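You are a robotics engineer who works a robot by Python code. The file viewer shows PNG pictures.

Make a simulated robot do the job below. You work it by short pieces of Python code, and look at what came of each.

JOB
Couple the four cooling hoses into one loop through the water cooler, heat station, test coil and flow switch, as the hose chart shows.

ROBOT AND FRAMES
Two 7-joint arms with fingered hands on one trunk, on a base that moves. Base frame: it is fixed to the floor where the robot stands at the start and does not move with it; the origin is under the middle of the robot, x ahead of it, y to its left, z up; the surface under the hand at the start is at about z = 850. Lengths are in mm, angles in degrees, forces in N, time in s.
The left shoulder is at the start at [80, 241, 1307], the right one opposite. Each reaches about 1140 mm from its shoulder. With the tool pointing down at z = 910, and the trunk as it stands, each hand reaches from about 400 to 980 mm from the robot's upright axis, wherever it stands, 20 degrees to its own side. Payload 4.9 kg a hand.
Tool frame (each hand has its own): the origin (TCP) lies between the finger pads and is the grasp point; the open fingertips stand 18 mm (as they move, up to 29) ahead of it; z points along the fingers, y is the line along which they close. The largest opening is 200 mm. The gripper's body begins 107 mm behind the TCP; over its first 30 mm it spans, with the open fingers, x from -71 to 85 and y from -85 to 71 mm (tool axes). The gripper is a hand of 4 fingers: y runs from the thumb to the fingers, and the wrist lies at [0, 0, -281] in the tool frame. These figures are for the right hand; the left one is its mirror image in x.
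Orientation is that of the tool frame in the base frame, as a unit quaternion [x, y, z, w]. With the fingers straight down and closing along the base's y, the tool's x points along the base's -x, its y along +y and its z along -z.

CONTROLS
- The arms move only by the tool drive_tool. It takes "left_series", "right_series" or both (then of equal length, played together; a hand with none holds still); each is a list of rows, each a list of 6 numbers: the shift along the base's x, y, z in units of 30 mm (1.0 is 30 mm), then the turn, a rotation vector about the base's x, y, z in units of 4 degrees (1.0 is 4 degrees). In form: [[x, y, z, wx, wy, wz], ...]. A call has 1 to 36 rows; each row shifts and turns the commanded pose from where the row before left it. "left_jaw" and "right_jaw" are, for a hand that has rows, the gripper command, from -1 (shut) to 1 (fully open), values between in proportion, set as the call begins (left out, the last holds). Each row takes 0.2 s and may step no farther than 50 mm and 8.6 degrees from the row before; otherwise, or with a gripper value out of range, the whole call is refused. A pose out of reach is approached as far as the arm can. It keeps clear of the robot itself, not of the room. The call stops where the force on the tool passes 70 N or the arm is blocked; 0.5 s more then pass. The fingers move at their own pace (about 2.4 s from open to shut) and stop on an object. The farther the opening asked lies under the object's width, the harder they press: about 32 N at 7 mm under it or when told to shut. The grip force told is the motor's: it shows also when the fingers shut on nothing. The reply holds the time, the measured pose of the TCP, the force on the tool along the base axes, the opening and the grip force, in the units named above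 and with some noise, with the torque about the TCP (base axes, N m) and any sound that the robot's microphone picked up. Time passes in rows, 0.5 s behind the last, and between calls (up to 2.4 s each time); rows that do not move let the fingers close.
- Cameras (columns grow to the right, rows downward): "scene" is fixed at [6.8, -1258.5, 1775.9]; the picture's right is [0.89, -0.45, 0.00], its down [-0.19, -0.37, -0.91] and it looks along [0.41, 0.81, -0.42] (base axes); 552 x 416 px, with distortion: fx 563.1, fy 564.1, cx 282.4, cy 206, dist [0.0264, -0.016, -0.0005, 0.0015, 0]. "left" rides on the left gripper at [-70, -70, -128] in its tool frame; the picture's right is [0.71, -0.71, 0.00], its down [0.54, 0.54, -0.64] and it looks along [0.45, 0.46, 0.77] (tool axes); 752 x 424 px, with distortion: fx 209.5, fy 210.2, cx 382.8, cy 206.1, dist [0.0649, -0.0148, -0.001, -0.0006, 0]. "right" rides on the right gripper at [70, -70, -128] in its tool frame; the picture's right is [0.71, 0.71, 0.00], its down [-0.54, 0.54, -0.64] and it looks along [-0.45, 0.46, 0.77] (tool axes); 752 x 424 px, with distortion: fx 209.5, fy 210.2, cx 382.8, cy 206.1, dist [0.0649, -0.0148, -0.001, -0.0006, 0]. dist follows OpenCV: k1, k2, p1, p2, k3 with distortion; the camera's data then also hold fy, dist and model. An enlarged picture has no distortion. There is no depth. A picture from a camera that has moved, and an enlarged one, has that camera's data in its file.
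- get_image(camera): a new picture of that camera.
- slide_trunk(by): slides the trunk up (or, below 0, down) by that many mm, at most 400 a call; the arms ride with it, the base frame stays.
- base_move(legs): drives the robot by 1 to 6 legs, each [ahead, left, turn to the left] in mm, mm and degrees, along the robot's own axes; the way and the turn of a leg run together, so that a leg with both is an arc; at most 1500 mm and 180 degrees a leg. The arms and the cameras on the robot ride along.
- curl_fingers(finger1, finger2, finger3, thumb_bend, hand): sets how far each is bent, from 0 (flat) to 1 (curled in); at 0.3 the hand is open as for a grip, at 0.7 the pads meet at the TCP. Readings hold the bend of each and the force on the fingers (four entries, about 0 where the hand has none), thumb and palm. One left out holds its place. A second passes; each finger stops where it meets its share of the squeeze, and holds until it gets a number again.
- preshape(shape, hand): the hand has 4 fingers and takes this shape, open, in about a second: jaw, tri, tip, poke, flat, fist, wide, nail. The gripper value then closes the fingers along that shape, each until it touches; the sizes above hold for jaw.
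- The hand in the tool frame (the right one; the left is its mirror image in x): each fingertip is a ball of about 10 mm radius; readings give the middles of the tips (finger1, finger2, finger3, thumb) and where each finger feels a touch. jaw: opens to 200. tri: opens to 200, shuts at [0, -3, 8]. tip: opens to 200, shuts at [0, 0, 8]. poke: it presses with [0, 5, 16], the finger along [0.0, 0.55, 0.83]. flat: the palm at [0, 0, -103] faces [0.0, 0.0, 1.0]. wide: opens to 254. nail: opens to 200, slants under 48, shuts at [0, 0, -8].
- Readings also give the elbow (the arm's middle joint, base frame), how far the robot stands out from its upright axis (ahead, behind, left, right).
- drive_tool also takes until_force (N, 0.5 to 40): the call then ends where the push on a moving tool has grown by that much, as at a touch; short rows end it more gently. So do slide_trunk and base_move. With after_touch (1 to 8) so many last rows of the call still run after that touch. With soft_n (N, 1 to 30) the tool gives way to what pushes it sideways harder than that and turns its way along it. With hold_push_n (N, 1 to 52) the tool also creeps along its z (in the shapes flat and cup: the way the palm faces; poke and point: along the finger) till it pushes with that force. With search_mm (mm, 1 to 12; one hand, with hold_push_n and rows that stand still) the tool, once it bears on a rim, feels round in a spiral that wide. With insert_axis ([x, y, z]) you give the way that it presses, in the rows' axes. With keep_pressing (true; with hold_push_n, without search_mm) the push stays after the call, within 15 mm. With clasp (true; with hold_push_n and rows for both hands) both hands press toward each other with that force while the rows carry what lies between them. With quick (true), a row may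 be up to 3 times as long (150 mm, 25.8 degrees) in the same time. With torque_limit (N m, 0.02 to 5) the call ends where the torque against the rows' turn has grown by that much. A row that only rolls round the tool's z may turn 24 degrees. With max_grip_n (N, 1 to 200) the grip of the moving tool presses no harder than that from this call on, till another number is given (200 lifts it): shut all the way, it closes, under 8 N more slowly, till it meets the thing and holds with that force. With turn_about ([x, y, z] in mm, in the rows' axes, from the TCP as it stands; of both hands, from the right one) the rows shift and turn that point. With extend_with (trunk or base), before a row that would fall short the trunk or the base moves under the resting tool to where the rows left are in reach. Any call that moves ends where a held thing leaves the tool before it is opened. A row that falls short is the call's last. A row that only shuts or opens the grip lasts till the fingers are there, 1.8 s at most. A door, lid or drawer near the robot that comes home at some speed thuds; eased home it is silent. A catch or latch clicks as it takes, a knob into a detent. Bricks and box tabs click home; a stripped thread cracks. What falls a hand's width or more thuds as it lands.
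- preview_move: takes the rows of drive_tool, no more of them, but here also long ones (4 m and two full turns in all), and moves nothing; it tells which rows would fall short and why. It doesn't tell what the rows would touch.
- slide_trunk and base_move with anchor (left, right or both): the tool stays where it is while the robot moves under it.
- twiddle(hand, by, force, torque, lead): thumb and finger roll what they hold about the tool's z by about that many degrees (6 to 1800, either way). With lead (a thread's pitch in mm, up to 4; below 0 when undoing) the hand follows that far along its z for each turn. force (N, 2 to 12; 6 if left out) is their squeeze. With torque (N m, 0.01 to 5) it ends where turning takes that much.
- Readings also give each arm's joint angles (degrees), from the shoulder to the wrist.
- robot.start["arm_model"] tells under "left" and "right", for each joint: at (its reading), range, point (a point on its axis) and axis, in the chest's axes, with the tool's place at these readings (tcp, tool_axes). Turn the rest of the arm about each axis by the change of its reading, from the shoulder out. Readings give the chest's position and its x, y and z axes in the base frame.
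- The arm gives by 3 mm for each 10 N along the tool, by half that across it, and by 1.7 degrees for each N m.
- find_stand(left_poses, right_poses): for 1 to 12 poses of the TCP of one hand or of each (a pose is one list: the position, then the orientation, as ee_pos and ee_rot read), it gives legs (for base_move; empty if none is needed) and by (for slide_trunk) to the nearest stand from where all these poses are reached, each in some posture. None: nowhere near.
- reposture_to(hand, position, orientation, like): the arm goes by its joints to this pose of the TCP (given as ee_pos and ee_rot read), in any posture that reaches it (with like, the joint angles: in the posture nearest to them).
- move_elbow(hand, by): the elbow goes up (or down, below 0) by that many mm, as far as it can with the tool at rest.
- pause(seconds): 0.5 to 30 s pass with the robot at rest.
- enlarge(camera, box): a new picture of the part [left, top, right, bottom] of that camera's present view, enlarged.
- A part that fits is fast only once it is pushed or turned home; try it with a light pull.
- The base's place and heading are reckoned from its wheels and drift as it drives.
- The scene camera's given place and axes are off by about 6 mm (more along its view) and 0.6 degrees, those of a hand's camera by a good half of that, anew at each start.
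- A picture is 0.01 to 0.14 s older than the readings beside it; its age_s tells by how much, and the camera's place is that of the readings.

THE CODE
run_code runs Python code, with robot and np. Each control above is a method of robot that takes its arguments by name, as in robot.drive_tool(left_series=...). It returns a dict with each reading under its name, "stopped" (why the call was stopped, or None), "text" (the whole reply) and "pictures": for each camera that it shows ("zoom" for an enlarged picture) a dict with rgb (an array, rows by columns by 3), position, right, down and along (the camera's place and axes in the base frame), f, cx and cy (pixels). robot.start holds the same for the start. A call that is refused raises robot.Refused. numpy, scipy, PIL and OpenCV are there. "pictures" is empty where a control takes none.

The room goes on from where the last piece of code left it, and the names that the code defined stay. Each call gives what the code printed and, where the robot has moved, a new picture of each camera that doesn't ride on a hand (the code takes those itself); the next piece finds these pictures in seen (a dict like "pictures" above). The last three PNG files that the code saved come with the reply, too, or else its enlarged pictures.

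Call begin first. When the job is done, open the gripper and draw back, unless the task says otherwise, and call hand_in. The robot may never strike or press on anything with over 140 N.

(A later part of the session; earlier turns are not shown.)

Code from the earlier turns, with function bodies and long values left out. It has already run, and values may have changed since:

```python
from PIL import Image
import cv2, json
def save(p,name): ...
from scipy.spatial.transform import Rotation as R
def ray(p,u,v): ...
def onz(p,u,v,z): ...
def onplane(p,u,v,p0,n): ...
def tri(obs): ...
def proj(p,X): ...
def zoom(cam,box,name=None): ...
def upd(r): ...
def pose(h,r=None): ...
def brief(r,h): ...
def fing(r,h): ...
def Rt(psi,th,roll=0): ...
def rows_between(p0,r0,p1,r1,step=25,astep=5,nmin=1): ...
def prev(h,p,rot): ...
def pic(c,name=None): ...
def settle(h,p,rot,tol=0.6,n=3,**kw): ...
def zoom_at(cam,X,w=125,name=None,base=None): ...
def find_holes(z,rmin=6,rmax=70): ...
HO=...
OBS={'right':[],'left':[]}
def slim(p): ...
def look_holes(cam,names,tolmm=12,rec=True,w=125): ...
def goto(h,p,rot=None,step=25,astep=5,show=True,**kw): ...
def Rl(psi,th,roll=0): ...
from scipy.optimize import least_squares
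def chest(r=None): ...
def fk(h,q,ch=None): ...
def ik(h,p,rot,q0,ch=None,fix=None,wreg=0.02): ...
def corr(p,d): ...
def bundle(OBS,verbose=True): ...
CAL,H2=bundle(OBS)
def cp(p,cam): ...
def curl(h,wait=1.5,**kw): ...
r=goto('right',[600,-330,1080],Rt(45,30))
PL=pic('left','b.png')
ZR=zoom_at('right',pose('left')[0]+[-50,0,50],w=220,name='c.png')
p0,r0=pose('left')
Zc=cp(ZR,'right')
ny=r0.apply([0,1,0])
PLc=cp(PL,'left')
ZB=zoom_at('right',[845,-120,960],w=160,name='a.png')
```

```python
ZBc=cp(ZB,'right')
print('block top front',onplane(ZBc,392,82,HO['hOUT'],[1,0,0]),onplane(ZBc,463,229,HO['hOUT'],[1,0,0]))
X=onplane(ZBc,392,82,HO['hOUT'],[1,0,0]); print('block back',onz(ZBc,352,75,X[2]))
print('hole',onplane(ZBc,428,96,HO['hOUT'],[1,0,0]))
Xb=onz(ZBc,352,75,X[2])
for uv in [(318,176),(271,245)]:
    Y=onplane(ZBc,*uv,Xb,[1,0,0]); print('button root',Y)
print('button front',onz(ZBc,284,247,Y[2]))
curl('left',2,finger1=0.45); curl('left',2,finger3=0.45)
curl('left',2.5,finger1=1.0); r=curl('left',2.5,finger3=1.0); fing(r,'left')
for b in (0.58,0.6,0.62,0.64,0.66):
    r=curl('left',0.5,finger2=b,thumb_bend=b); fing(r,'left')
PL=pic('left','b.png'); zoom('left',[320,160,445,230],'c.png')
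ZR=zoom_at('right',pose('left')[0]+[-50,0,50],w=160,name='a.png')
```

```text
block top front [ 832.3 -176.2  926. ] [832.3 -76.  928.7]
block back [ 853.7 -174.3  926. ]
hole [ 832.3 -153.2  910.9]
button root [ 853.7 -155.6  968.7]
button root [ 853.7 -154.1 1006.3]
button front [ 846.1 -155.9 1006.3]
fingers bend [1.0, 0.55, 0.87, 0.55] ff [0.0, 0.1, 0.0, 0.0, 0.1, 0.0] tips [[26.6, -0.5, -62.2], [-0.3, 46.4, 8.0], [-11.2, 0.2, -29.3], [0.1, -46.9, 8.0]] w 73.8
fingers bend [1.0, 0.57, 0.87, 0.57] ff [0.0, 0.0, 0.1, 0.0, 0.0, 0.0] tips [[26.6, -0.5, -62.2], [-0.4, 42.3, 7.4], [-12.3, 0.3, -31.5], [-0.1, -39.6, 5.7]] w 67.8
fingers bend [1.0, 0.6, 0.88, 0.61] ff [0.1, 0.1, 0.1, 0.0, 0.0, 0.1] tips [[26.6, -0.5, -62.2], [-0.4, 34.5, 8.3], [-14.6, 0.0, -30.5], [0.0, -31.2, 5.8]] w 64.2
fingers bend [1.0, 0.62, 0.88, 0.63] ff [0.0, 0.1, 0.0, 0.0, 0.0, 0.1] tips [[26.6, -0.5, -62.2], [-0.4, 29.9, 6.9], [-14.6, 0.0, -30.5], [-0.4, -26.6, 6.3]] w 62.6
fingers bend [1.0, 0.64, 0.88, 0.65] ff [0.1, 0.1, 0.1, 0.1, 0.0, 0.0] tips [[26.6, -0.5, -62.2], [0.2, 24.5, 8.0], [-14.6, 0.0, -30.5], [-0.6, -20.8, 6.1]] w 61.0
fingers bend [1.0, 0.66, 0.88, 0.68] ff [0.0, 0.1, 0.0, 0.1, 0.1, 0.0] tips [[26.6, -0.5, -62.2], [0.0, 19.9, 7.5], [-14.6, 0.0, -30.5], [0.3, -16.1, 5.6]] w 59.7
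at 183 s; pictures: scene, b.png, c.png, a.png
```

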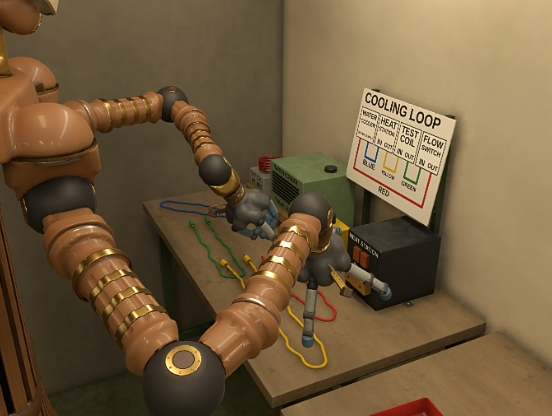

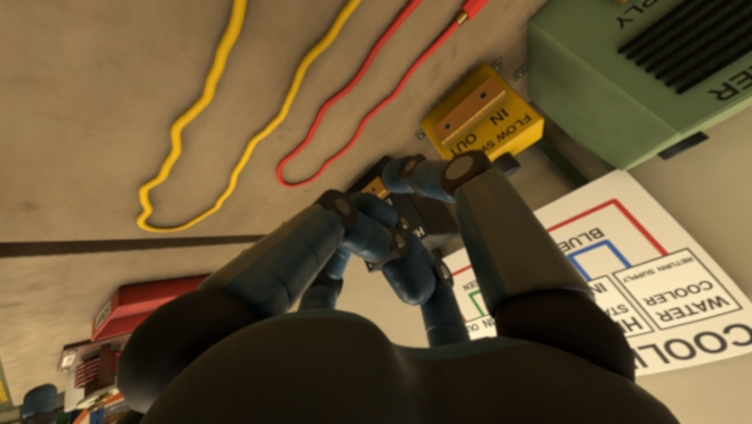

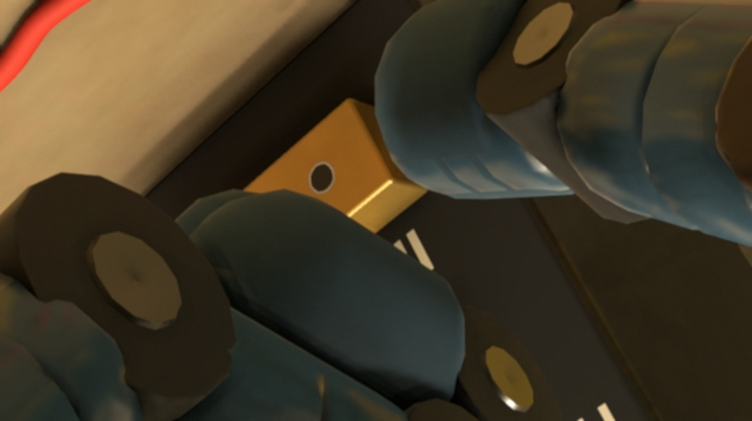

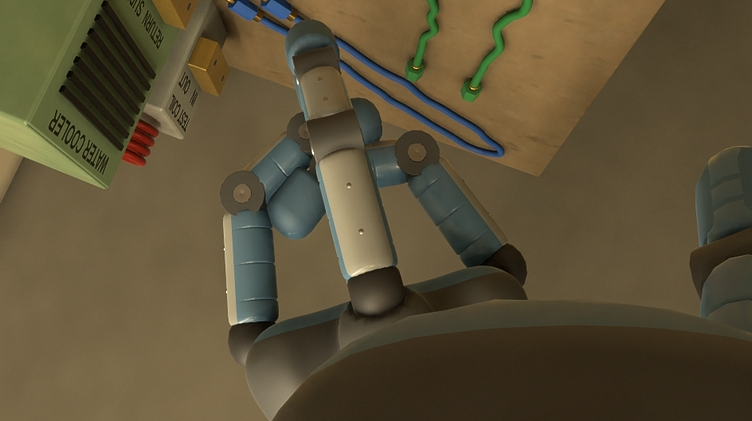

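```python
def Rp(psi,th,roll=0):
    return R.from_euler('z',psi,degrees=True)*R.from_euler('y',-th,degrees=True)*R.from_euler('x',roll,degrees=True)*R.from_euler('z',-90,degrees=True)*R.from_quat([1,0,0,0])
curl('left',1,finger2=0.45,thumb_bend=0.45)
curl('left',2,finger3=0.45); curl('left',2,finger1=0.45)
curl('left',2.5,finger2=1.0); r=curl('left',2.5,thumb_bend=1.0); fing(r,'left')
r=goto('left',[660,20,1030],Rp(0,42))
for b in (0.58,0.6,0.62,0.64,0.66):
    r=curl('left',0.5,finger1=b,finger3=b); fing(r,'left')
PL=pic('left','b.png'); zoom('left',[320,140,445,210],'c.png')
ZR=zoom_at('right',pose('left')[0]+[-50,0,50],w=160,name='a.png')
```

```text
fingers bend [0.45, 1.0, 0.45, 0.9] ff [0.0, 0.1, 0.0, 0.0, 0.0, 0.1] tips [[-72.3, 0.1, 8.4], [-0.8, -22.6, -59.9], [72.0, -0.2, 7.8], [0.5, 19.9, -24.5]] w 66.8
goto left pos [ 661.2   18.7 1029. ] err [ 1.2 -1.3 -1. ] aerr [ 0.2 -0.2 -0.3] F [-0.3, -0.5, -0.2] stop None elbow [493.3, 363.3, 1476.5] J [21.0, 107.8, -120.3, 126.7, 43.2, -72.1, -58.0] []
fingers bend [0.57, 1.0, 0.57, 0.86] ff [0.0, 0.1, 0.0, 0.1, 0.0, 0.1] tips [[-42.8, -0.1, 8.8], [-0.1, -23.2, -60.0], [42.7, 0.1, 7.8], [0.0, 19.7, -25.9]] w 43.0
fingers bend [0.6, 1.0, 0.6, 0.85] ff [0.1, 0.0, 0.0, 0.0, 0.0, 0.1] tips [[-35.4, -0.3, 7.7], [-0.1, -23.2, -60.0], [35.5, 0.6, 8.2], [-0.5, 20.2, -27.4]] w 38.6
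fingers bend [0.62, 1.0, 0.62, 0.89] ff [0.0, 0.1, 0.0, 0.0, 0.0, 0.1] tips [[-29.7, 0.7, 8.1], [-0.1, -23.2, -60.0], [30.3, -0.1, 7.8], [0.4, 20.6, -24.9]] w 33.9
fingers bend [0.64, 1.0, 0.64, 0.86] ff [0.0, 0.1, 0.1, 0.1, 0.0, 0.0] tips [[-24.6, 0.7, 8.4], [-0.1, -23.2, -60.0], [25.1, 0.1, 7.5], [0.1, 20.3, -26.2]] w 31.7
fingers bend [0.66, 1.0, 0.66, 0.85] ff [0.0, 0.0, 0.0, 0.0, 0.1, 0.0] tips [[-20.6, 0.0, 7.8], [-0.1, -23.2, -60.0], [19.9, 0.5, 8.3], [0.2, 20.3, -26.6]] w 30.5
at 211 s; pictures: scene, b.png, c.png, a.png
```

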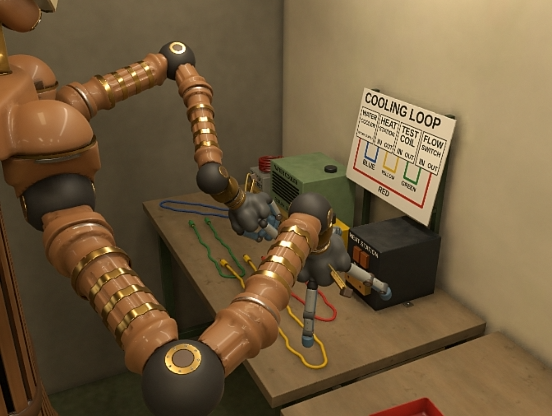

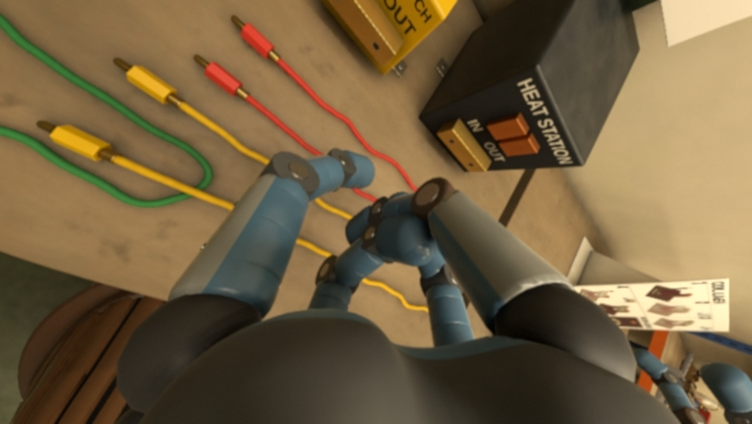

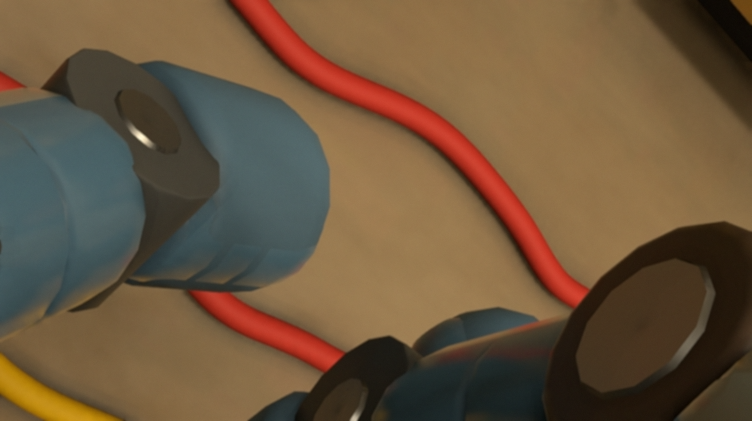

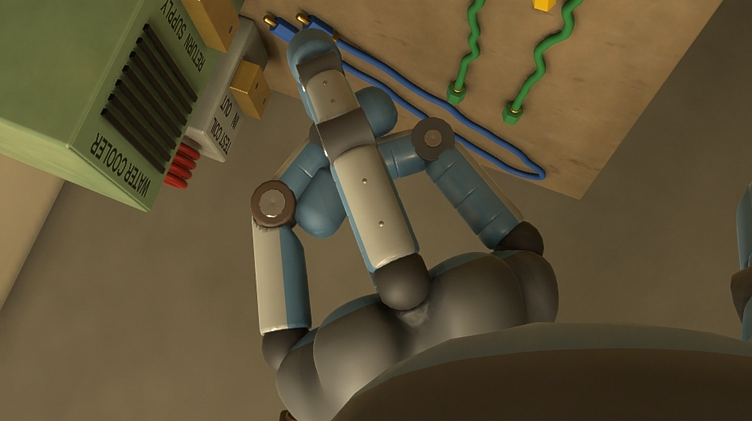

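```python
curl('left',1,finger1=0.55,finger3=0.55)
curl('left',2,thumb_bend=0.45); curl('left',2,finger2=0.45)
curl('left',2.5,thumb_bend=1.0); r=curl('left',2.5,finger2=1.0); fing(r,'left')
r=goto('left',[660,20,1030],Rp(0,32))
r=curl('left',1,finger1=0.62,finger3=0.62); fing(r,'left')
for i in range(3): r=upd(robot.pause(seconds=1)); fing(r,'left')
PL=pic('left','b.png'); zoom('left',[320,140,445,210],'c.png')
ZR=zoom_at('right',pose('left')[0]+[-20,0,30],w=125,name='a.png')
```

```text
fingers bend [0.55, 0.85, 0.55, 1.0] ff [0.0, 0.0, 0.0, 0.1, 0.1, 0.1] tips [[-47.5, 0.5, 7.6], [0.3, -4.5, -29.9], [47.7, 0.1, 8.4], [0.2, 35.6, -54.5]] w 70.0
goto left pos [ 658.9   21.6 1031.1] err [-1.1  1.6  1.1] aerr [-0.  -0.2  0.1] F [0.4, 0.2, -0.8] stop None elbow [487.7, 384.6, 1474.6] J [24.5, 106.9, -114.5, 122.9, 56.6, -67.5, -69.7] []
fingers bend [0.62, 0.86, 0.62, 1.0] ff [0.0, 0.0, 0.1, 0.0, 0.0, 0.0] tips [[-29.2, 0.4, 7.7], [1.4, -7.5, -31.9], [30.2, 0.3, 8.4], [-0.1, 35.1, -54.9]] w 62.8
fingers bend [0.62, 0.87, 0.62, 1.0] ff [0.1, 0.0, 0.1, 0.0, 0.1, 0.1] tips [[-29.2, 0.4, 7.7], [1.4, -7.5, -31.9], [30.2, 0.3, 8.4], [-0.1, 33.8, -55.3]] w 62.6
fingers bend [0.62, 0.87, 0.62, 1.0] ff [0.0, 0.1, 0.0, 0.0, 0.0, 0.0] tips [[-29.2, 0.4, 7.7], [1.4, -7.5, -31.9], [30.2, 0.3, 8.4], [0.9, 35.0, -55.7]] w 63.1
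fingers bend [0.62, 0.87, 0.62, 1.0] ff [0.1, 0.0, 0.0, 0.0, 0.0, 0.0] tips [[-29.2, 0.4, 7.7], [0.7, -8.0, -32.3], [30.2, 0.3, 8.4], [0.0, 34.2, -55.2]] w 63.1
at 233 s; pictures: scene, b.png, c.png, a.png
```

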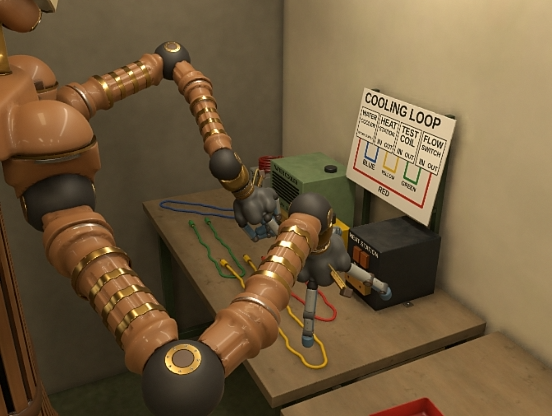

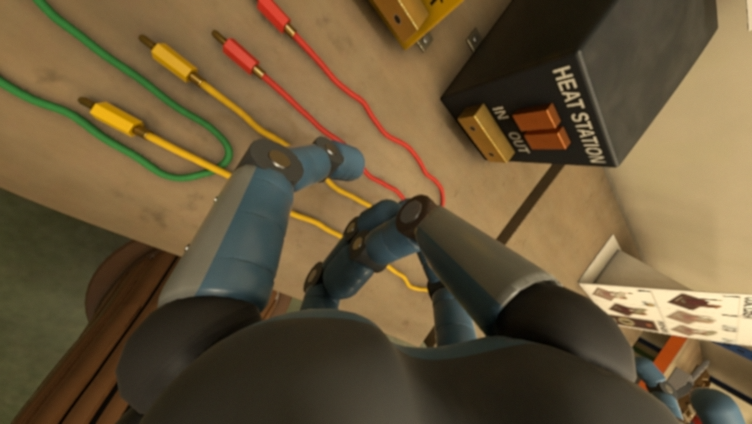

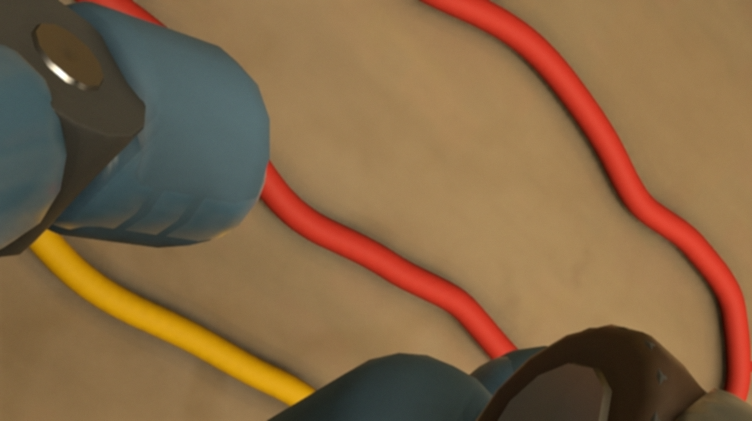

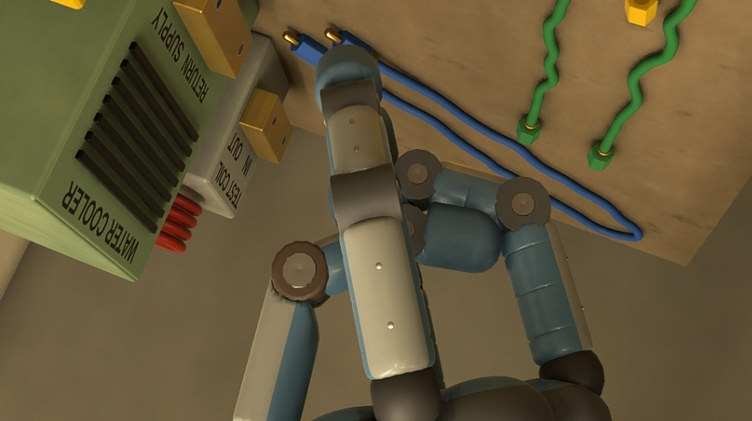

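```python
p0,r0=pose('left'); Zc=cp(ZR,'right'); ny=np.array([0,1.,0]); bc=p0+r0.apply([0,0,8])
for n,uv in [('thumb knuckle',(299,271)),('thumb edge',(271,271)),('rear knuckle',(523,203)),('rear top',(527,177)),('rear distal',(418,173)),('distal top',(420,150)),('rear base',(575,372))]:
    X=onplane(Zc,*uv,p0-ny*9,ny); print(n,r0.inv().apply(X-p0),X-bc)
r=goto('left',[715,130,990],Rp(45,32))
r=goto('left',[715,130,960],Rp(90,32))
PL=pic('left','b.png'); 
Za=zoom_at('left',[747,186,858],w=125,name='a.png');Zb=zoom_at('left',[688,187,858],w=125,name='c.png')
```

```text
thumb knuckle [  8.9 -32.2 -51.7] [-4.6 -9.  67.7]
thumb edge [  9.  -42.5 -49.5] [ 5.3 -9.  71.3]
rear knuckle [  8.9  55.2 -45.3] [-75.1  -9.   15.6]
rear top [  8.9  59.1 -36.1] [-73.5  -9.    5.7]
rear distal [  8.9  18.8 -25.5] [-33.8  -9.   18.3]
distal top [  8.9  21.5 -16.9] [-31.5  -9.    9.6]
rear base [   8.8   58.2 -106.9] [-110.5   -9.    66. ]
goto left pos [715.6 128.3 989. ] err [ 0.6 -1.7 -1. ] aerr [-0.3  0.1 -0.3] F [0.8, 0.3, -0.1] stop None elbow [504.1, 381.4, 1420.5] J [23.1, 100.0, -115.8, 106.5, 67.0, -82.9, -46.8] []
goto left pos [713.7 130.2 960.2] err [-1.3  0.2  0.2] aerr [0.3 0.1 0.1] F [-0.5, -0.5, 0.3] stop None elbow [519.7, 320.0, 1355.2] J [14.9, 90.8, -112.8, 82.9, 81.6, -97.4, -21.1] []
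at 237 s; pictures: scene, b.png, a.png, c.png
```

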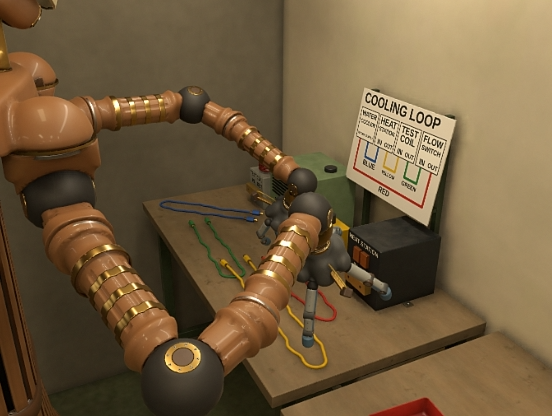

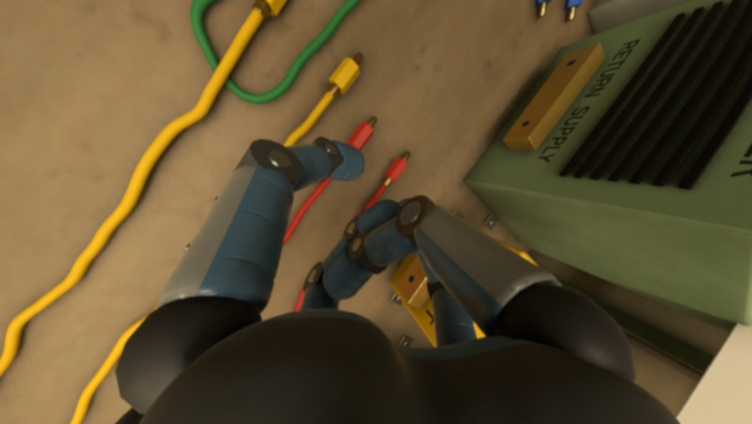

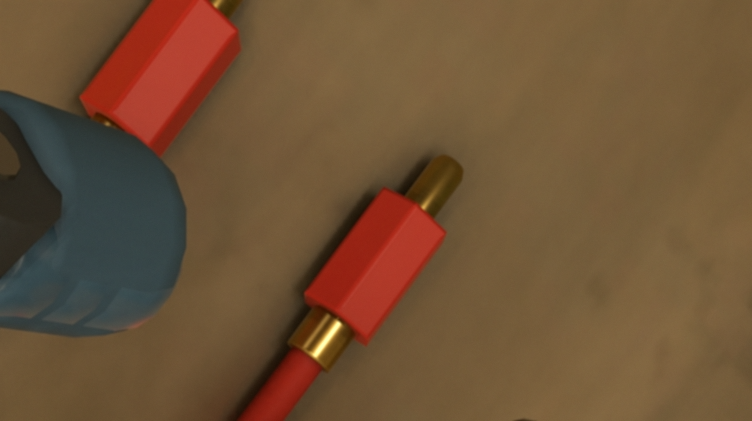

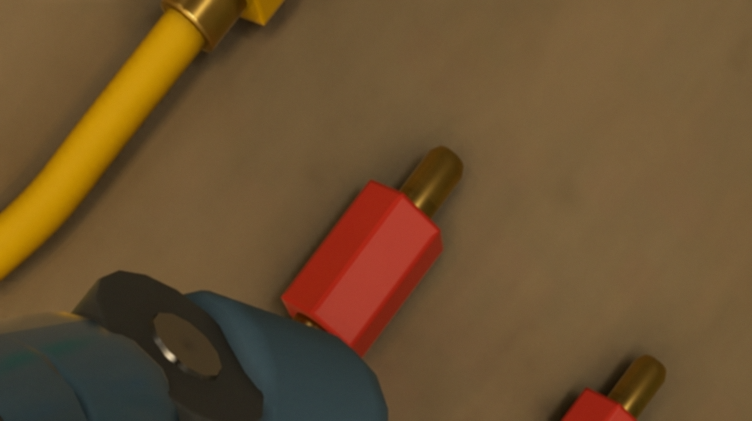

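```python
def cmask(z,col):
    im=cv2.GaussianBlur(np.asarray(z['rgb']).astype(np.float32),(0,0),0.8); r_,g_,b_=im[...,0],im[...,1],im[...,2]
    if col=='red': m=(r_>2.05*g_)&(r_>50)
    elif col=='green': m=(g_>1.15*r_)&(g_>1.25*b_)&(g_>30)
    elif col=='blue': m=(b_>1.25*g_)&(b_>1.5*r_)&(b_>35)
    elif col=='yellow': m=(b_<0.27*r_)&(r_>105)&(g_>0.6*r_)
    return cv2.morphologyEx(m.astype(np.uint8),cv2.MORPH_OPEN,np.ones((3,3),np.uint8))
def blob(z,col,uv):
    m=cmask(z,col); n,lab,st,ce=cv2.connectedComponentsWithStats(m)
    best=None
    for i in range(1,n):
        if st[i,4]<300: continue
        d=np.hypot(*(ce[i]-uv))
        if best is None or d<best[0]: best=(d,i)
    cs,_=cv2.findContours((lab==best[1]).astype(np.uint8),cv2.RETR_EXTERNAL,cv2.CHAIN_APPROX_NONE)
    return max(cs,key=len)[:,0,:].astype(float)
DIM={'L':32.,'R':9.5}
def frame(psi,pitch,roll): return R.from_euler('ZYX',[psi,-pitch,roll],degrees=True)
def hexpts(c,F,L=None,Rr=None):
    L=L or DIM['L'];Rr=Rr or DIM['R']; a=np.radians(np.arange(6)*60)
    return c+F.apply(np.r_[np.c_[np.full(6,L/2),Rr*np.cos(a),Rr*np.sin(a)],np.c_[np.full(6,-L/2),Rr*np.cos(a),Rr*np.sin(a)]])
from scipy.spatial import ConvexHull
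def sdist(uv,pts):
    eq=ConvexHull(uv).equations; return (pts@eq[:,:2].T+eq[:,2]).max(1)
def overlay(z,zc,c,F,name=None,extra=None):
    im=np.ascontiguousarray(np.asarray(z['rgb']).astype(np.uint8)).copy(); uv=proj(zc,hexpts(c,F))
    for i in range(6):
        for a,b in ((i,(i+1)%6),(i+6,(i+1)%6+6),(i,i+6)): cv2.line(im,tuple(np.round(uv[a]*8).astype(int)),tuple(np.round(uv[b]*8).astype(int)),(255,255,255),1,cv2.LINE_AA,3)
    for s in (extra or []):
        q=proj(zc,c+F.apply([s,0,0]))[0]; cv2.circle(im,tuple(np.round(q).astype(int)),2,(0,255,255),-1)
    if name: Image.fromarray(im).save(name)
    return im
VW=[(Za,np.array([375,265]))]
for p,ps in (([760,120,930],90),([745,200,940],20),([690,150,930],55)):
    r=goto('left',p,Rp(ps,30),show=False); r=upd(robot.pause(seconds=0.5))
    z=zoom_at('left',[747,186,858]); VW.append((z,proj(cp(z,'left'),[747,186,858])[0]))
Image.fromarray(np.vstack([np.hstack([VW[0][0]['rgb'],VW[1][0]['rgb']]),np.hstack([VW[2][0]['rgb'],VW[3][0]['rgb']])]).astype(np.uint8)).save('a.png')
```

```text
at 245 s; pictures: scene, a.png
```

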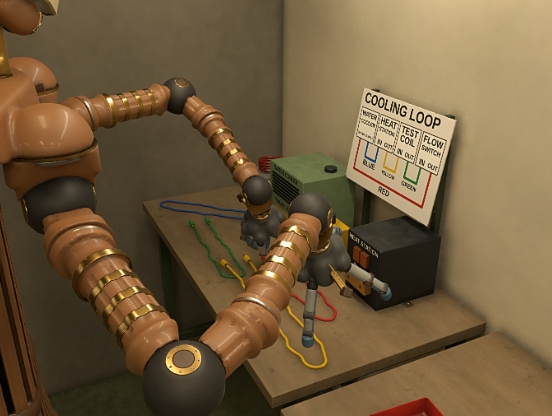

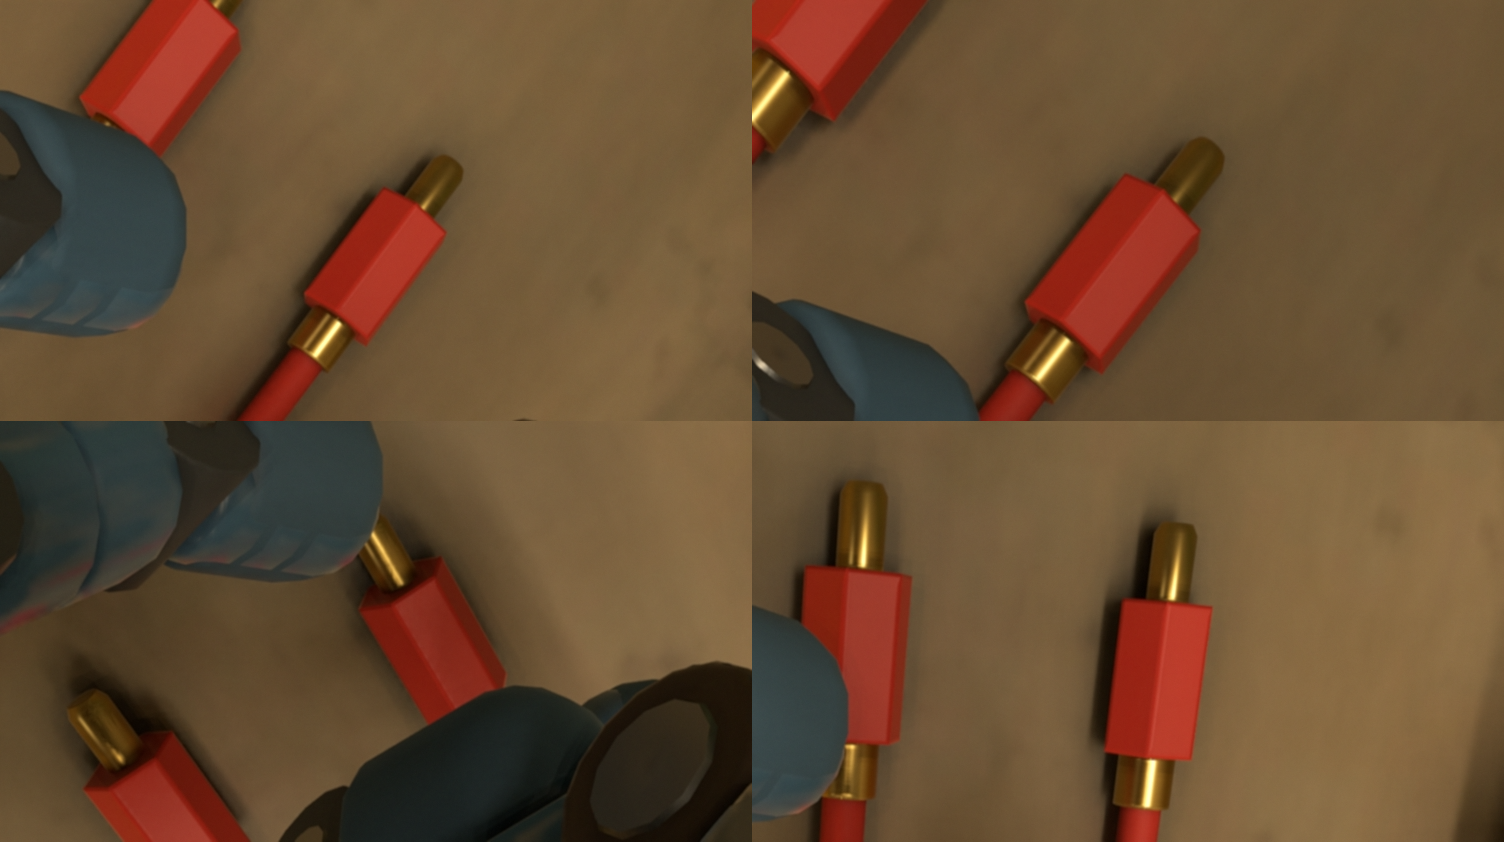

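```python
use=[0,1,3]
cons=[blob(VW[i][0],'red',VW[i][1])[::3] for i in use]
def f(x):
    F=frame(x[3],0,0); e=[]
    for k,i in enumerate(use):
        zc=corr(VW[i][0],CAL['left']+np.r_[x[6+3*k:9+3*k],0,0,0])
        e.append(sdist(proj(zc,hexpts(x[:3],F,x[4],x[5])),cons[k])+0.3)
    return np.r_[np.concatenate(e),x[6:]*3]
s=least_squares(f,np.r_[747,186,858,90,32,9.5,np.zeros(9)],loss='soft_l1',f_scale=0.7); print(np.round(s.x,2).tolist(),np.sqrt(np.mean(s.fun**2)))
x=s.x; DIM.update(L=x[4],R=x[5]); F=frame(x[3],0,0)
zc=corr(VW[3][0],CAL['left']+np.r_[x[12:15],0,0,0])
im=overlay(VW[3][0],zc,x[:3],F,'a.png',extra=[-28,-26,-24,26,28,30,32,34])
n=F.apply([0,0,1.]); 
vd=x[:3]-zc['position']; ax=F.apply([1,0,0]); n=vd-ax*(vd@ax)
for nm,uv in [('tip',(1174-752,523-421)),('nipL',(1150-752,560-421)),('nipR',(1194-752,560-421)),('ferL',(1114-752,803-421)),('ferR',(1169-752,806-421))]:
    print(nm,F.inv().apply(onplane(zc,*uv,x[:3],n)-x[:3]))
```

```text
[753.24, 175.98, 861.52, 89.44, 27.52, 9.34, -0.8, -0.36, -0.05, 0.01, 0.23, -2.23, 0.73, -0.19, 1.66] 3.53012615047678
tip [27.3  0.4 -0.2]
nipL [20.7  3.3 -1.9]
nipR [21.4 -3.4  2. ]
ferL [-23.4   4.3  -2.5]
ferR [-22.9  -4.6   2.7]
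at 245 s; pictures: a.png
```

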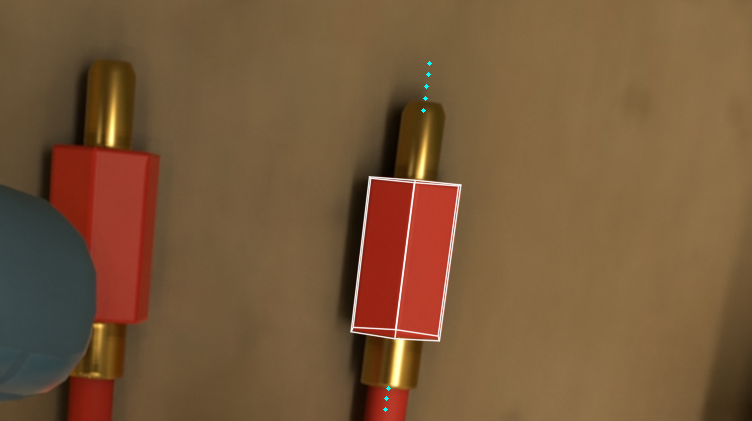

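```python
DIM.update(L=28.,R=9.5)
TH=30
def tcp_for(bc,rot): return np.array(bc,float)-rot.apply([0,0,8])
def bc_now(h='left'):
    p,r_=pose(h); return p+r_.apply([0,0,8])
def fit_table(z,col,guess,psi,cam='left',zfix=858.3,name=None):
    zc=cp(z,cam); con=blob(z,col,proj(zc,guess)[0])[::2]
    best=None
    def f(x):
        c=np.r_[x[:2],x[3]]
        return np.r_[sdist(proj(zc,hexpts(c,frame(x[2],0,0))),con)+0.3,(x[3]-zfix)*3]
    c0=onz(zc,*con.mean(0),zfix)
    s=least_squares(f,np.r_[c0[:2],psi,zfix],loss='soft_l1',f_scale=0.7)
    s=least_squares(f,s.x,loss='cauchy',f_scale=0.7)
    x=s.x; c=np.r_[x[:2],x[3]]
    print('plug',col,c,'psi',round(x[2],1),'medres',np.median(np.abs(s.fun)).round(2))
    overlay(z,zc,c,frame(x[2],0,0),name,extra=[28,-24]); return c,x[2]
c=np.array([753.2,176,858.3]); psi=89.5
rot=Rp(psi,TH); a=frame(psi,0,0).apply([1,0,0])
r=goto('left',tcp_for(c-a*15+[0,0,45],rot),rot); r=curl('left',0.5,finger1=0.625,finger3=0.625); fing(r,'left')
z=zoom_at('left',c); c,psi=fit_table(z,'red',c,psi,name='a.png')
```

```text
goto left pos [757.8 157.1 910.5] err [4.8 0.1 0.3] aerr [0.  0.4 0.4] F [0.3, -0.7, 0.4] stop None elbow [516.6, 326.3, 1311.1] J [15.7, 86.8, -112.4, 74.5, 78.1, -93.6, -28.8] []
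fingers bend [0.62, 0.87, 0.62, 1.0] ff [0.0, 0.1, 0.0, 0.1, 0.0, 0.1] tips [[-29.2, 0.4, 7.7], [-0.1, -8.0, -31.9], [30.2, 0.3, 8.4], [0.3, 34.9, -56.3]] w 63.6
plug red [756.  177.6 857.9] psi 89.6 medres 0.38
at 249 s; pictures: scene, a.png
```

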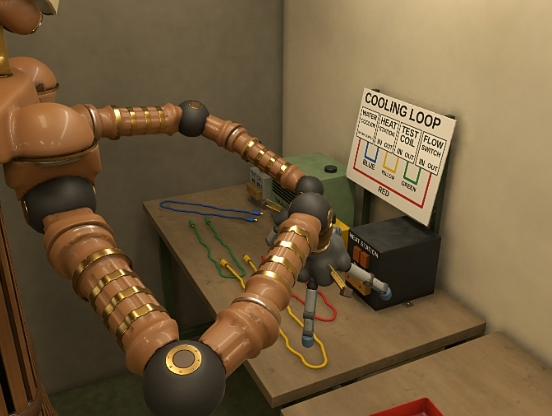

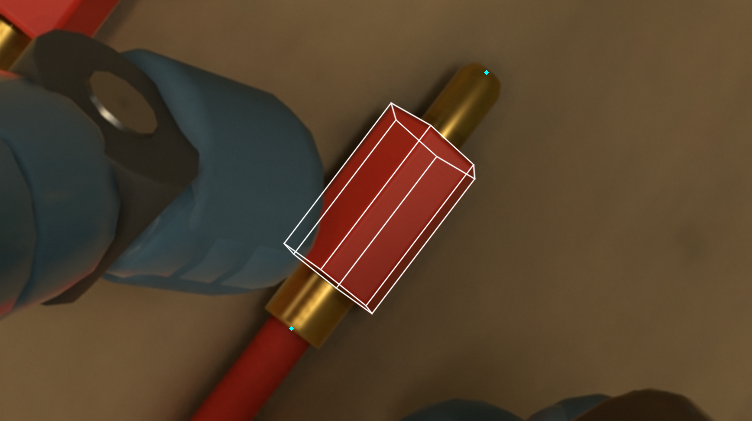

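```python
def shift(h,d,drot=None,n=None,zeros=0,**kw):
    d=np.array(d,float); w=np.zeros(3) if drot is None else np.array(drot,float)
    n=n or int(max(1,np.ceil(np.linalg.norm(d)/20),np.ceil(np.linalg.norm(w)/5)))
    return upd(robot.drive_tool(**{h+'_series':[list(map(float,np.r_[d/n/30,w/n/4]))]*n+[[0]*6]*zeros},**kw))
rot=Rp(psi,TH); a=frame(psi,0,0).apply([1,0,0])
r=goto('left',tcp_for(c-a*2.5+[0,0,24],rot),rot); r=upd(robot.pause(seconds=0.5)); print('bc',bc_now())
z=zoom_at('left',c); c,psi=fit_table(z,'red',c,psi,name='a.png')
d=c-a*2.5-bc_now(); print('to go',d)
```

```text
goto left pos [754.7 170.1 887.9] err [-1.3 -1.  -0.9] aerr [-0.2 -0.1 -0. ] F [-0.5, -0.1, -0.6] stop None elbow [514.9, 336.1, 1299.5] J [17.0, 85.2, -113.3, 75.0, 76.0, -92.0, -28.5] []
bc [755.1 174.2 881.1]
plug red [741.5 171.9 898.8] psi 110.0 medres 16.39
to go [-13.7  -4.8  17.7]
at 250 s; pictures: scene, a.png
```

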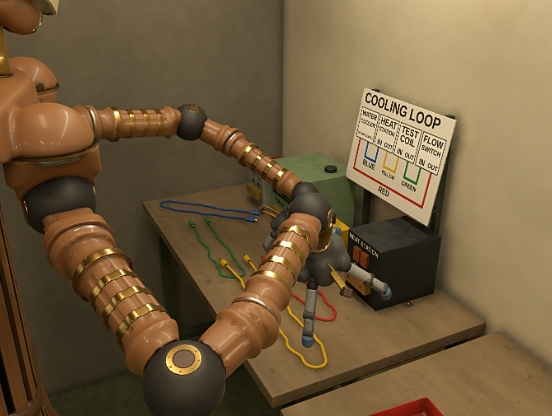

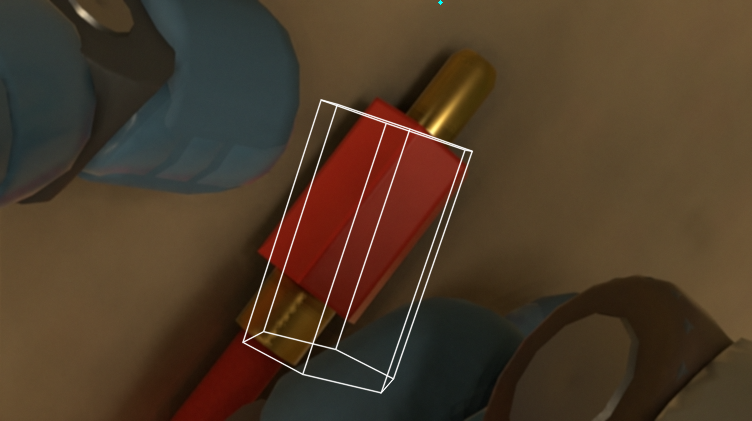

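```python
def all_edges(z,col):
    m=cmask(z,col); cs,_=cv2.findContours(m,cv2.RETR_LIST,cv2.CHAIN_APPROX_NONE)
    P=np.concatenate([c[:,0,:] for c in cs if len(c)>60]).astype(float); H_,W_=m.shape
    return P[(P[:,0]>1)&(P[:,0]<W_-2)&(P[:,1]>1)&(P[:,1]<H_-2)]
def fit_table(z,col,guess,psi,cam='left',zfix=858.3,name=None,span=8,dpsi=(0,),roll=0,quiet=False):
    zc=cp(z,cam); E=all_edges(z,col)[::2]; m=cmask(z,col)
    dt=cv2.distanceTransform((cv2.morphologyEx(m,cv2.MORPH_GRADIENT,np.ones((3,3),np.uint8))==0).astype(np.uint8),cv2.DIST_L2,3)
    def samples(c,ps):
        uv=proj(zc,hexpts(c,frame(ps,0,roll))); v=uv[ConvexHull(uv).vertices]; v=np.r_[v,v[:1]]
        s=np.r_[0,np.cumsum(np.linalg.norm(np.diff(v,axis=0),axis=1))]; t=np.linspace(0,s[-1],80,endpoint=False)
        return np.c_[np.interp(t,s,v[:,0]),np.interp(t,s,v[:,1])]
    best=None; g=np.array(guess,float); g[2]=zfix; sc=zc['f']/((g-zc['position'])@zc['along'])
    for dp in dpsi:
        S=samples(g,psi+dp); rng=np.arange(-span*sc,span*sc+1,3)
        for du in rng:
            U=np.clip((S[:,0]+du).astype(int),0,751)[None,:]; V=np.clip((S[:,1][None,:]+rng[:,None]).astype(int),0,m.shape[0]-1)
            cost=np.minimum(dt[V,U],7).mean(1); j=cost.argmin()
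            if best is None or cost[j]<best[0]: best=(cost[j],du,rng[j],psi+dp)
    uv0=proj(zc,g)[0]+best[1:3]; x=np.r_[onz(zc,*uv0,zfix)[:2],best[3],zfix]
    for band in (10,6,4):
        con=E[np.abs(sdist(proj(zc,hexpts(np.r_[x[:2],x[3]],frame(x[2],0,roll))),E))<band]
        f=lambda x: np.r_[sdist(proj(zc,hexpts(np.r_[x[:2],x[3]],frame(x[2],0,roll))),con)+0.3,(x[3]-zfix)*3]
        s=least_squares(f,x,loss='cauchy',f_scale=1.0); x=s.x
    c=np.r_[x[:2],x[3]]
    if not quiet: print('plug',col,c,'psi',round(x[2],1),'medres',np.median(np.abs(s.fun)).round(2),'n',len(con),'cost',round(float(best[0]),1))
    overlay(z,zc,c,frame(x[2],0,roll),name,extra=[28,-24]); return c,x[2]
c,psi=fit_table(z,'red',[756,177.6,858],89.6,name='a.png')
d=c-a*2.5-bc_now(); print('to go',d)
```

```text
plug red [755.9 177.1 858.4] psi 89.4 medres 0.35 n 238 cost 0.6
to go [  0.7   0.5 -22.7]
at 250 s; pictures: a.png
```

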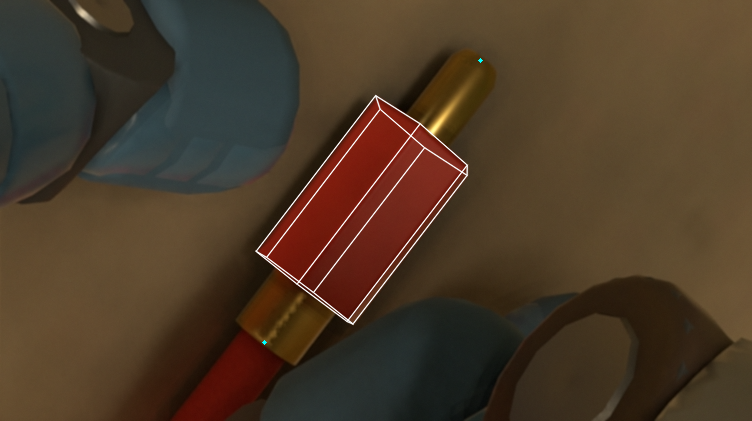

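```python
r=shift('left',[0.7,0.5,-12],zeros=2); print(bc_now(),r['left_mean force'])
r=shift('left',[0,0,-16],n=16,until_force=2.5); print(r['stopped'],bc_now(),r['left_ft_force'],r['left_ft_torque']); 
r=upd(robot.pause(seconds=0.5)); print(bc_now(),r['left_mean force'],r['left_ft_torque']); fing(r,'left')
z=zoom_at('left',c); c2,psi2=fit_table(z,'red',c,psi,name='a.png',span=4)
ZR=zoom_at('right',c,w=125,name='b.png')
```

```text
[755.  175.8 868.7] [-0.18, 0.4, 0.31]
stopped in row 9 (left hand): the force on the tool changed by as much as was asked; the commanded pose now lies on the row's line, as far along as the tool got [752.5 174.8 864.6] [-1.4, -0.8, 2.8] [-0.02, 0.07, 0.02]
[755.5 175.8 862.2] [0.03, -0.51, 2.2] [-0.01, 0.02, 0.02]
fingers bend [0.62, 0.87, 0.62, 1.0] ff [0.3, 0.0, 0.2, 0.0, 0.1, 0.0] tips [[-30.9, 0.9, 7.0], [0.8, -8.6, -31.3], [29.9, -2.7, 8.1], [0.3, 34.9, -56.3]] w 63.5
plug red [755.6 176.9 857.5] psi 89.6 medres 0.28 n 213 cost 1.7
at 254 s; pictures: scene, a.png, b.png
```

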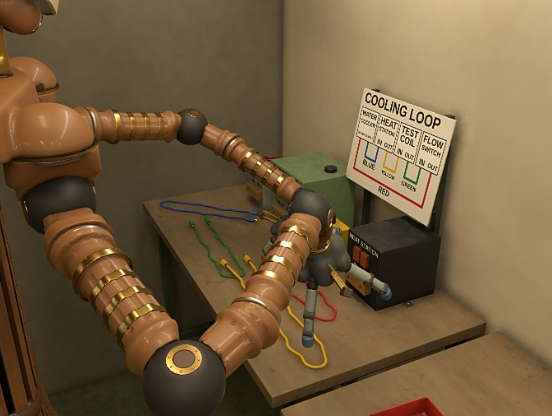

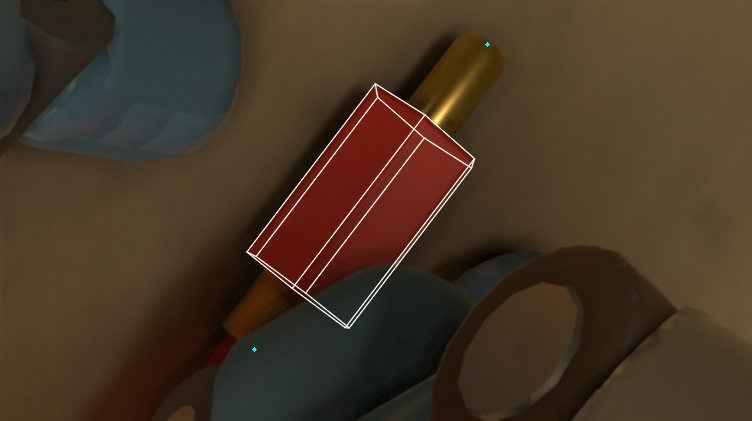

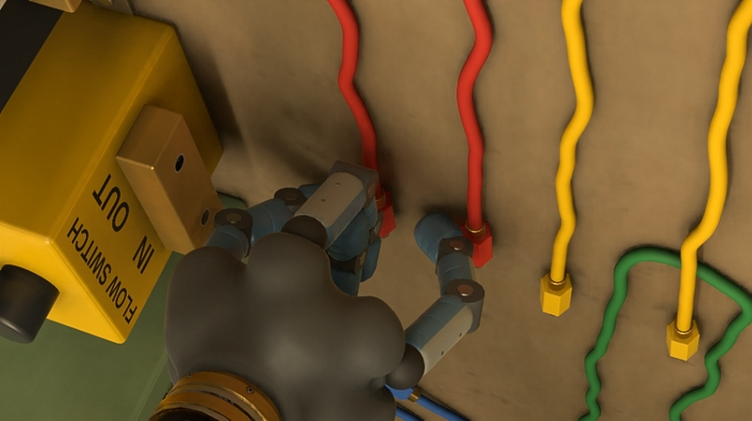

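```python
r=shift('left',[0,0,1.2],zeros=2); print(bc_now(),r['left_mean force']); fing(r,'left')
r=curl('left',0.5,finger1=0.65,finger3=0.65); fing(r,'left')
r=curl('left',1.0,finger1=0.72,finger3=0.72); fing(r,'left'); print(r['left_finger_force'],r['left_mean force'])
print(r['text'][:1500])
z=zoom_at('left',c,name='a.png'); ZR=zoom_at('right',c,w=125,name='b.png')
```

```text
[754.2 174.9 864. ] [-0.09, -0.04, 0.67]
fingers bend [0.6, 0.87, 0.62, 1.0] ff [0.0, 0.1, 0.0, 0.0, 0.1, 0.0] tips [[-33.8, 0.7, 8.3], [0.8, -8.6, -31.3], [29.4, -0.4, 7.9], [-0.4, 34.9, -55.0]] w 65.1
fingers bend [0.65, 0.87, 0.65, 1.0] ff [0.0, 0.0, 0.1, 0.0, 0.0, 0.0] tips [[-22.9, -0.2, 7.9], [0.0, -7.3, -32.3], [21.5, -0.3, 8.2], [-0.4, 34.4, -56.6]] w 61.7
fingers bend [0.67, 0.87, 0.67, 1.0] ff [7.1, 0.1, 6.9, 0.0, 0.0, 0.0] tips [[-14.9, -0.5, 10.6], [-1.0, -9.3, -32.5], [14.5, -1.5, 9.9], [0.1, 34.2, -56.8]] w 62.0
7.1 [0.05, -0.54, 3.84]
t: 258.7
left_ee_pos: [753.5, 171.5, 872.5]
left_ee_rot: [0.967, -0.003, 0.002, -0.257]
left_ft_force: [0.2, -0.6, 3.2]
left_mean force: [0.05, -0.54, 3.84]
left_ft_torque: [0.04, -0.01, -0.02]
left_gripper_width: 62.0
left_finger_force: 7.1
left_shape: fingers
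left_bend: [0.67, 0.87, 0.67, 1.0]
left_finger forces: [7.1, 0.1, 6.9, 0.0, 0.0, 0.0]
left_fingertips: [[-14.9, -0.5, 10.6], [-1.0, -9.3, -32.5], [14.5, -1.5, 9.9], [0.1, 34.2, -56.8]]
left_touch: [[-8.7, 1.7, 14.3], -, [8.0, 0.6, 14.2], -]
left_joint angles: [16.7, 83.7, -113.6, 73.7, 74.8, -91.3, -28.7]
left_elbow: [513.0, 331.7, 1288.4]
right_ee_pos: [600.2, -330.7, 1079.8]
right_ee_rot: [-0.37, 0.892, 0.1, 0.238]
right_ft_force: [0.4, 0.2, 0.3]
right_mean force: [-0.03, -0.01, 0.07]
right_ft_torque: [0.0, 0.0, 0.0]
right_gripper_width: 254.0
right_finger_force: 0.1
right_shape: wide
right_bend: [0.1, 0.11, 0.11, 0.0]
right_finger forces: [0.0, 0.0, 0.0, 0.0, 0.0, 0.1]
right_fingertips: [[138.4, -0.3, -9.0], [0.3, 137.9, -8.8], [-138.1, -0.5, -8.6], [-0.7, -137.6, -11.8]]
right_joint angles: [84.0, 75.9, -85.9, 127.5, 82.4, -71.7, -92.8]
right_elbow: [168.5, -667.9, 1248.9]
trunk travel left (down, up): [-372.0, 468.0]
robot x, y, heading: [2.6, -0.8, -0.2]
stands out: [825.0, 300.0, 419.0, 759.0]
chest position: [5.3, -2.2, 1354.1]
chest axes: [[1.0, 0.0, -0.0042], [0.0, 1.0, 0.0018], [0.0042, -0.0018, 1.0]]
at 259 s; pictures: scene, a.png, b.png
```

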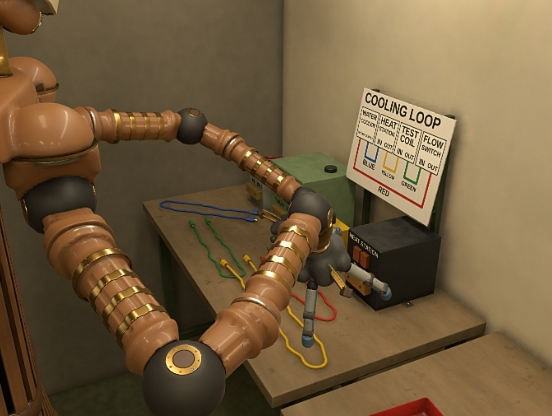

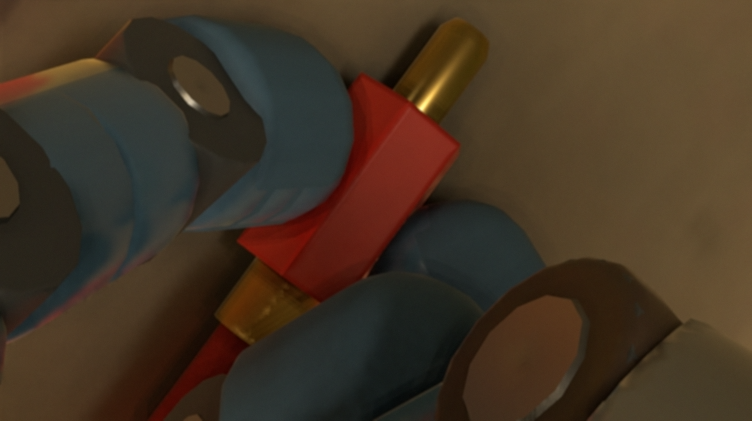

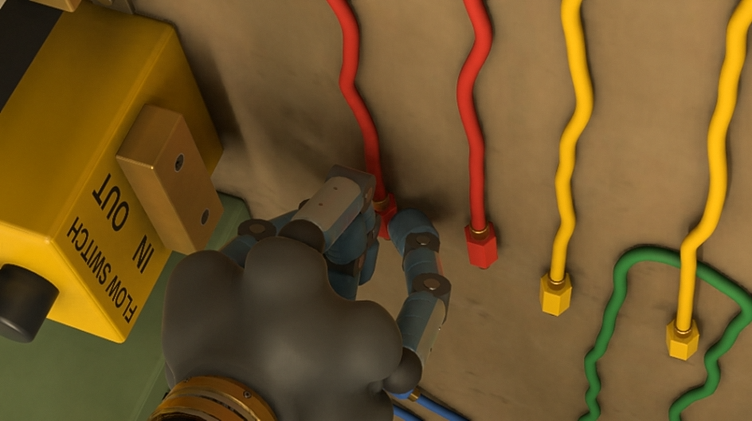

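```python
def touch(r,h='left'): 
    return [l for l in r['text'].split('\n') if l.startswith(h+'_touch')]
r=curl('left',1.0,finger1=0.8,finger3=0.8); fing(r,'left'); print(r['left_mean force'],touch(r))
r=shift('left',[0,0,15],n=5,zeros=3); fing(r,'left'); print(r['stopped'],r['left_mean force'],touch(r),bc_now())
z=zoom('left',[325,145,450,215],'a.png'); ZR=zoom_at('right',c,w=125,name='b.png')
```

```text
fingers bend [0.67, 0.87, 0.67, 1.0] ff [9.7, 0.0, 9.4, 0.0, 0.0, 0.0] tips [[-15.2, -1.1, 9.7], [-0.1, -7.9, -32.0], [13.9, -1.0, 10.1], [-0.6, 35.1, -56.4]] w 61.9
[-0.23, -0.1, 3.1] ['left_touch: [[-9.9, 0.8, 13.5], -, [7.6, 0.5, 13.6], -]']
fingers bend [0.67, 0.87, 0.67, 1.0] ff [7.9, 0.0, 7.7, 0.0, 0.1, 0.1] tips [[-14.9, -0.3, 9.6], [-0.1, -7.9, -32.0], [13.4, -0.7, 9.8], [-0.6, 35.1, -56.4]] w 61.3
None [-0.1, -0.22, -0.49] ['left_touch: [[-8.8, 2.6, 13.9], -, [8.2, 1.7, 12.9], -]'] [755.3 176.6 880. ]
at 262 s; pictures: scene, a.png, b.png
```

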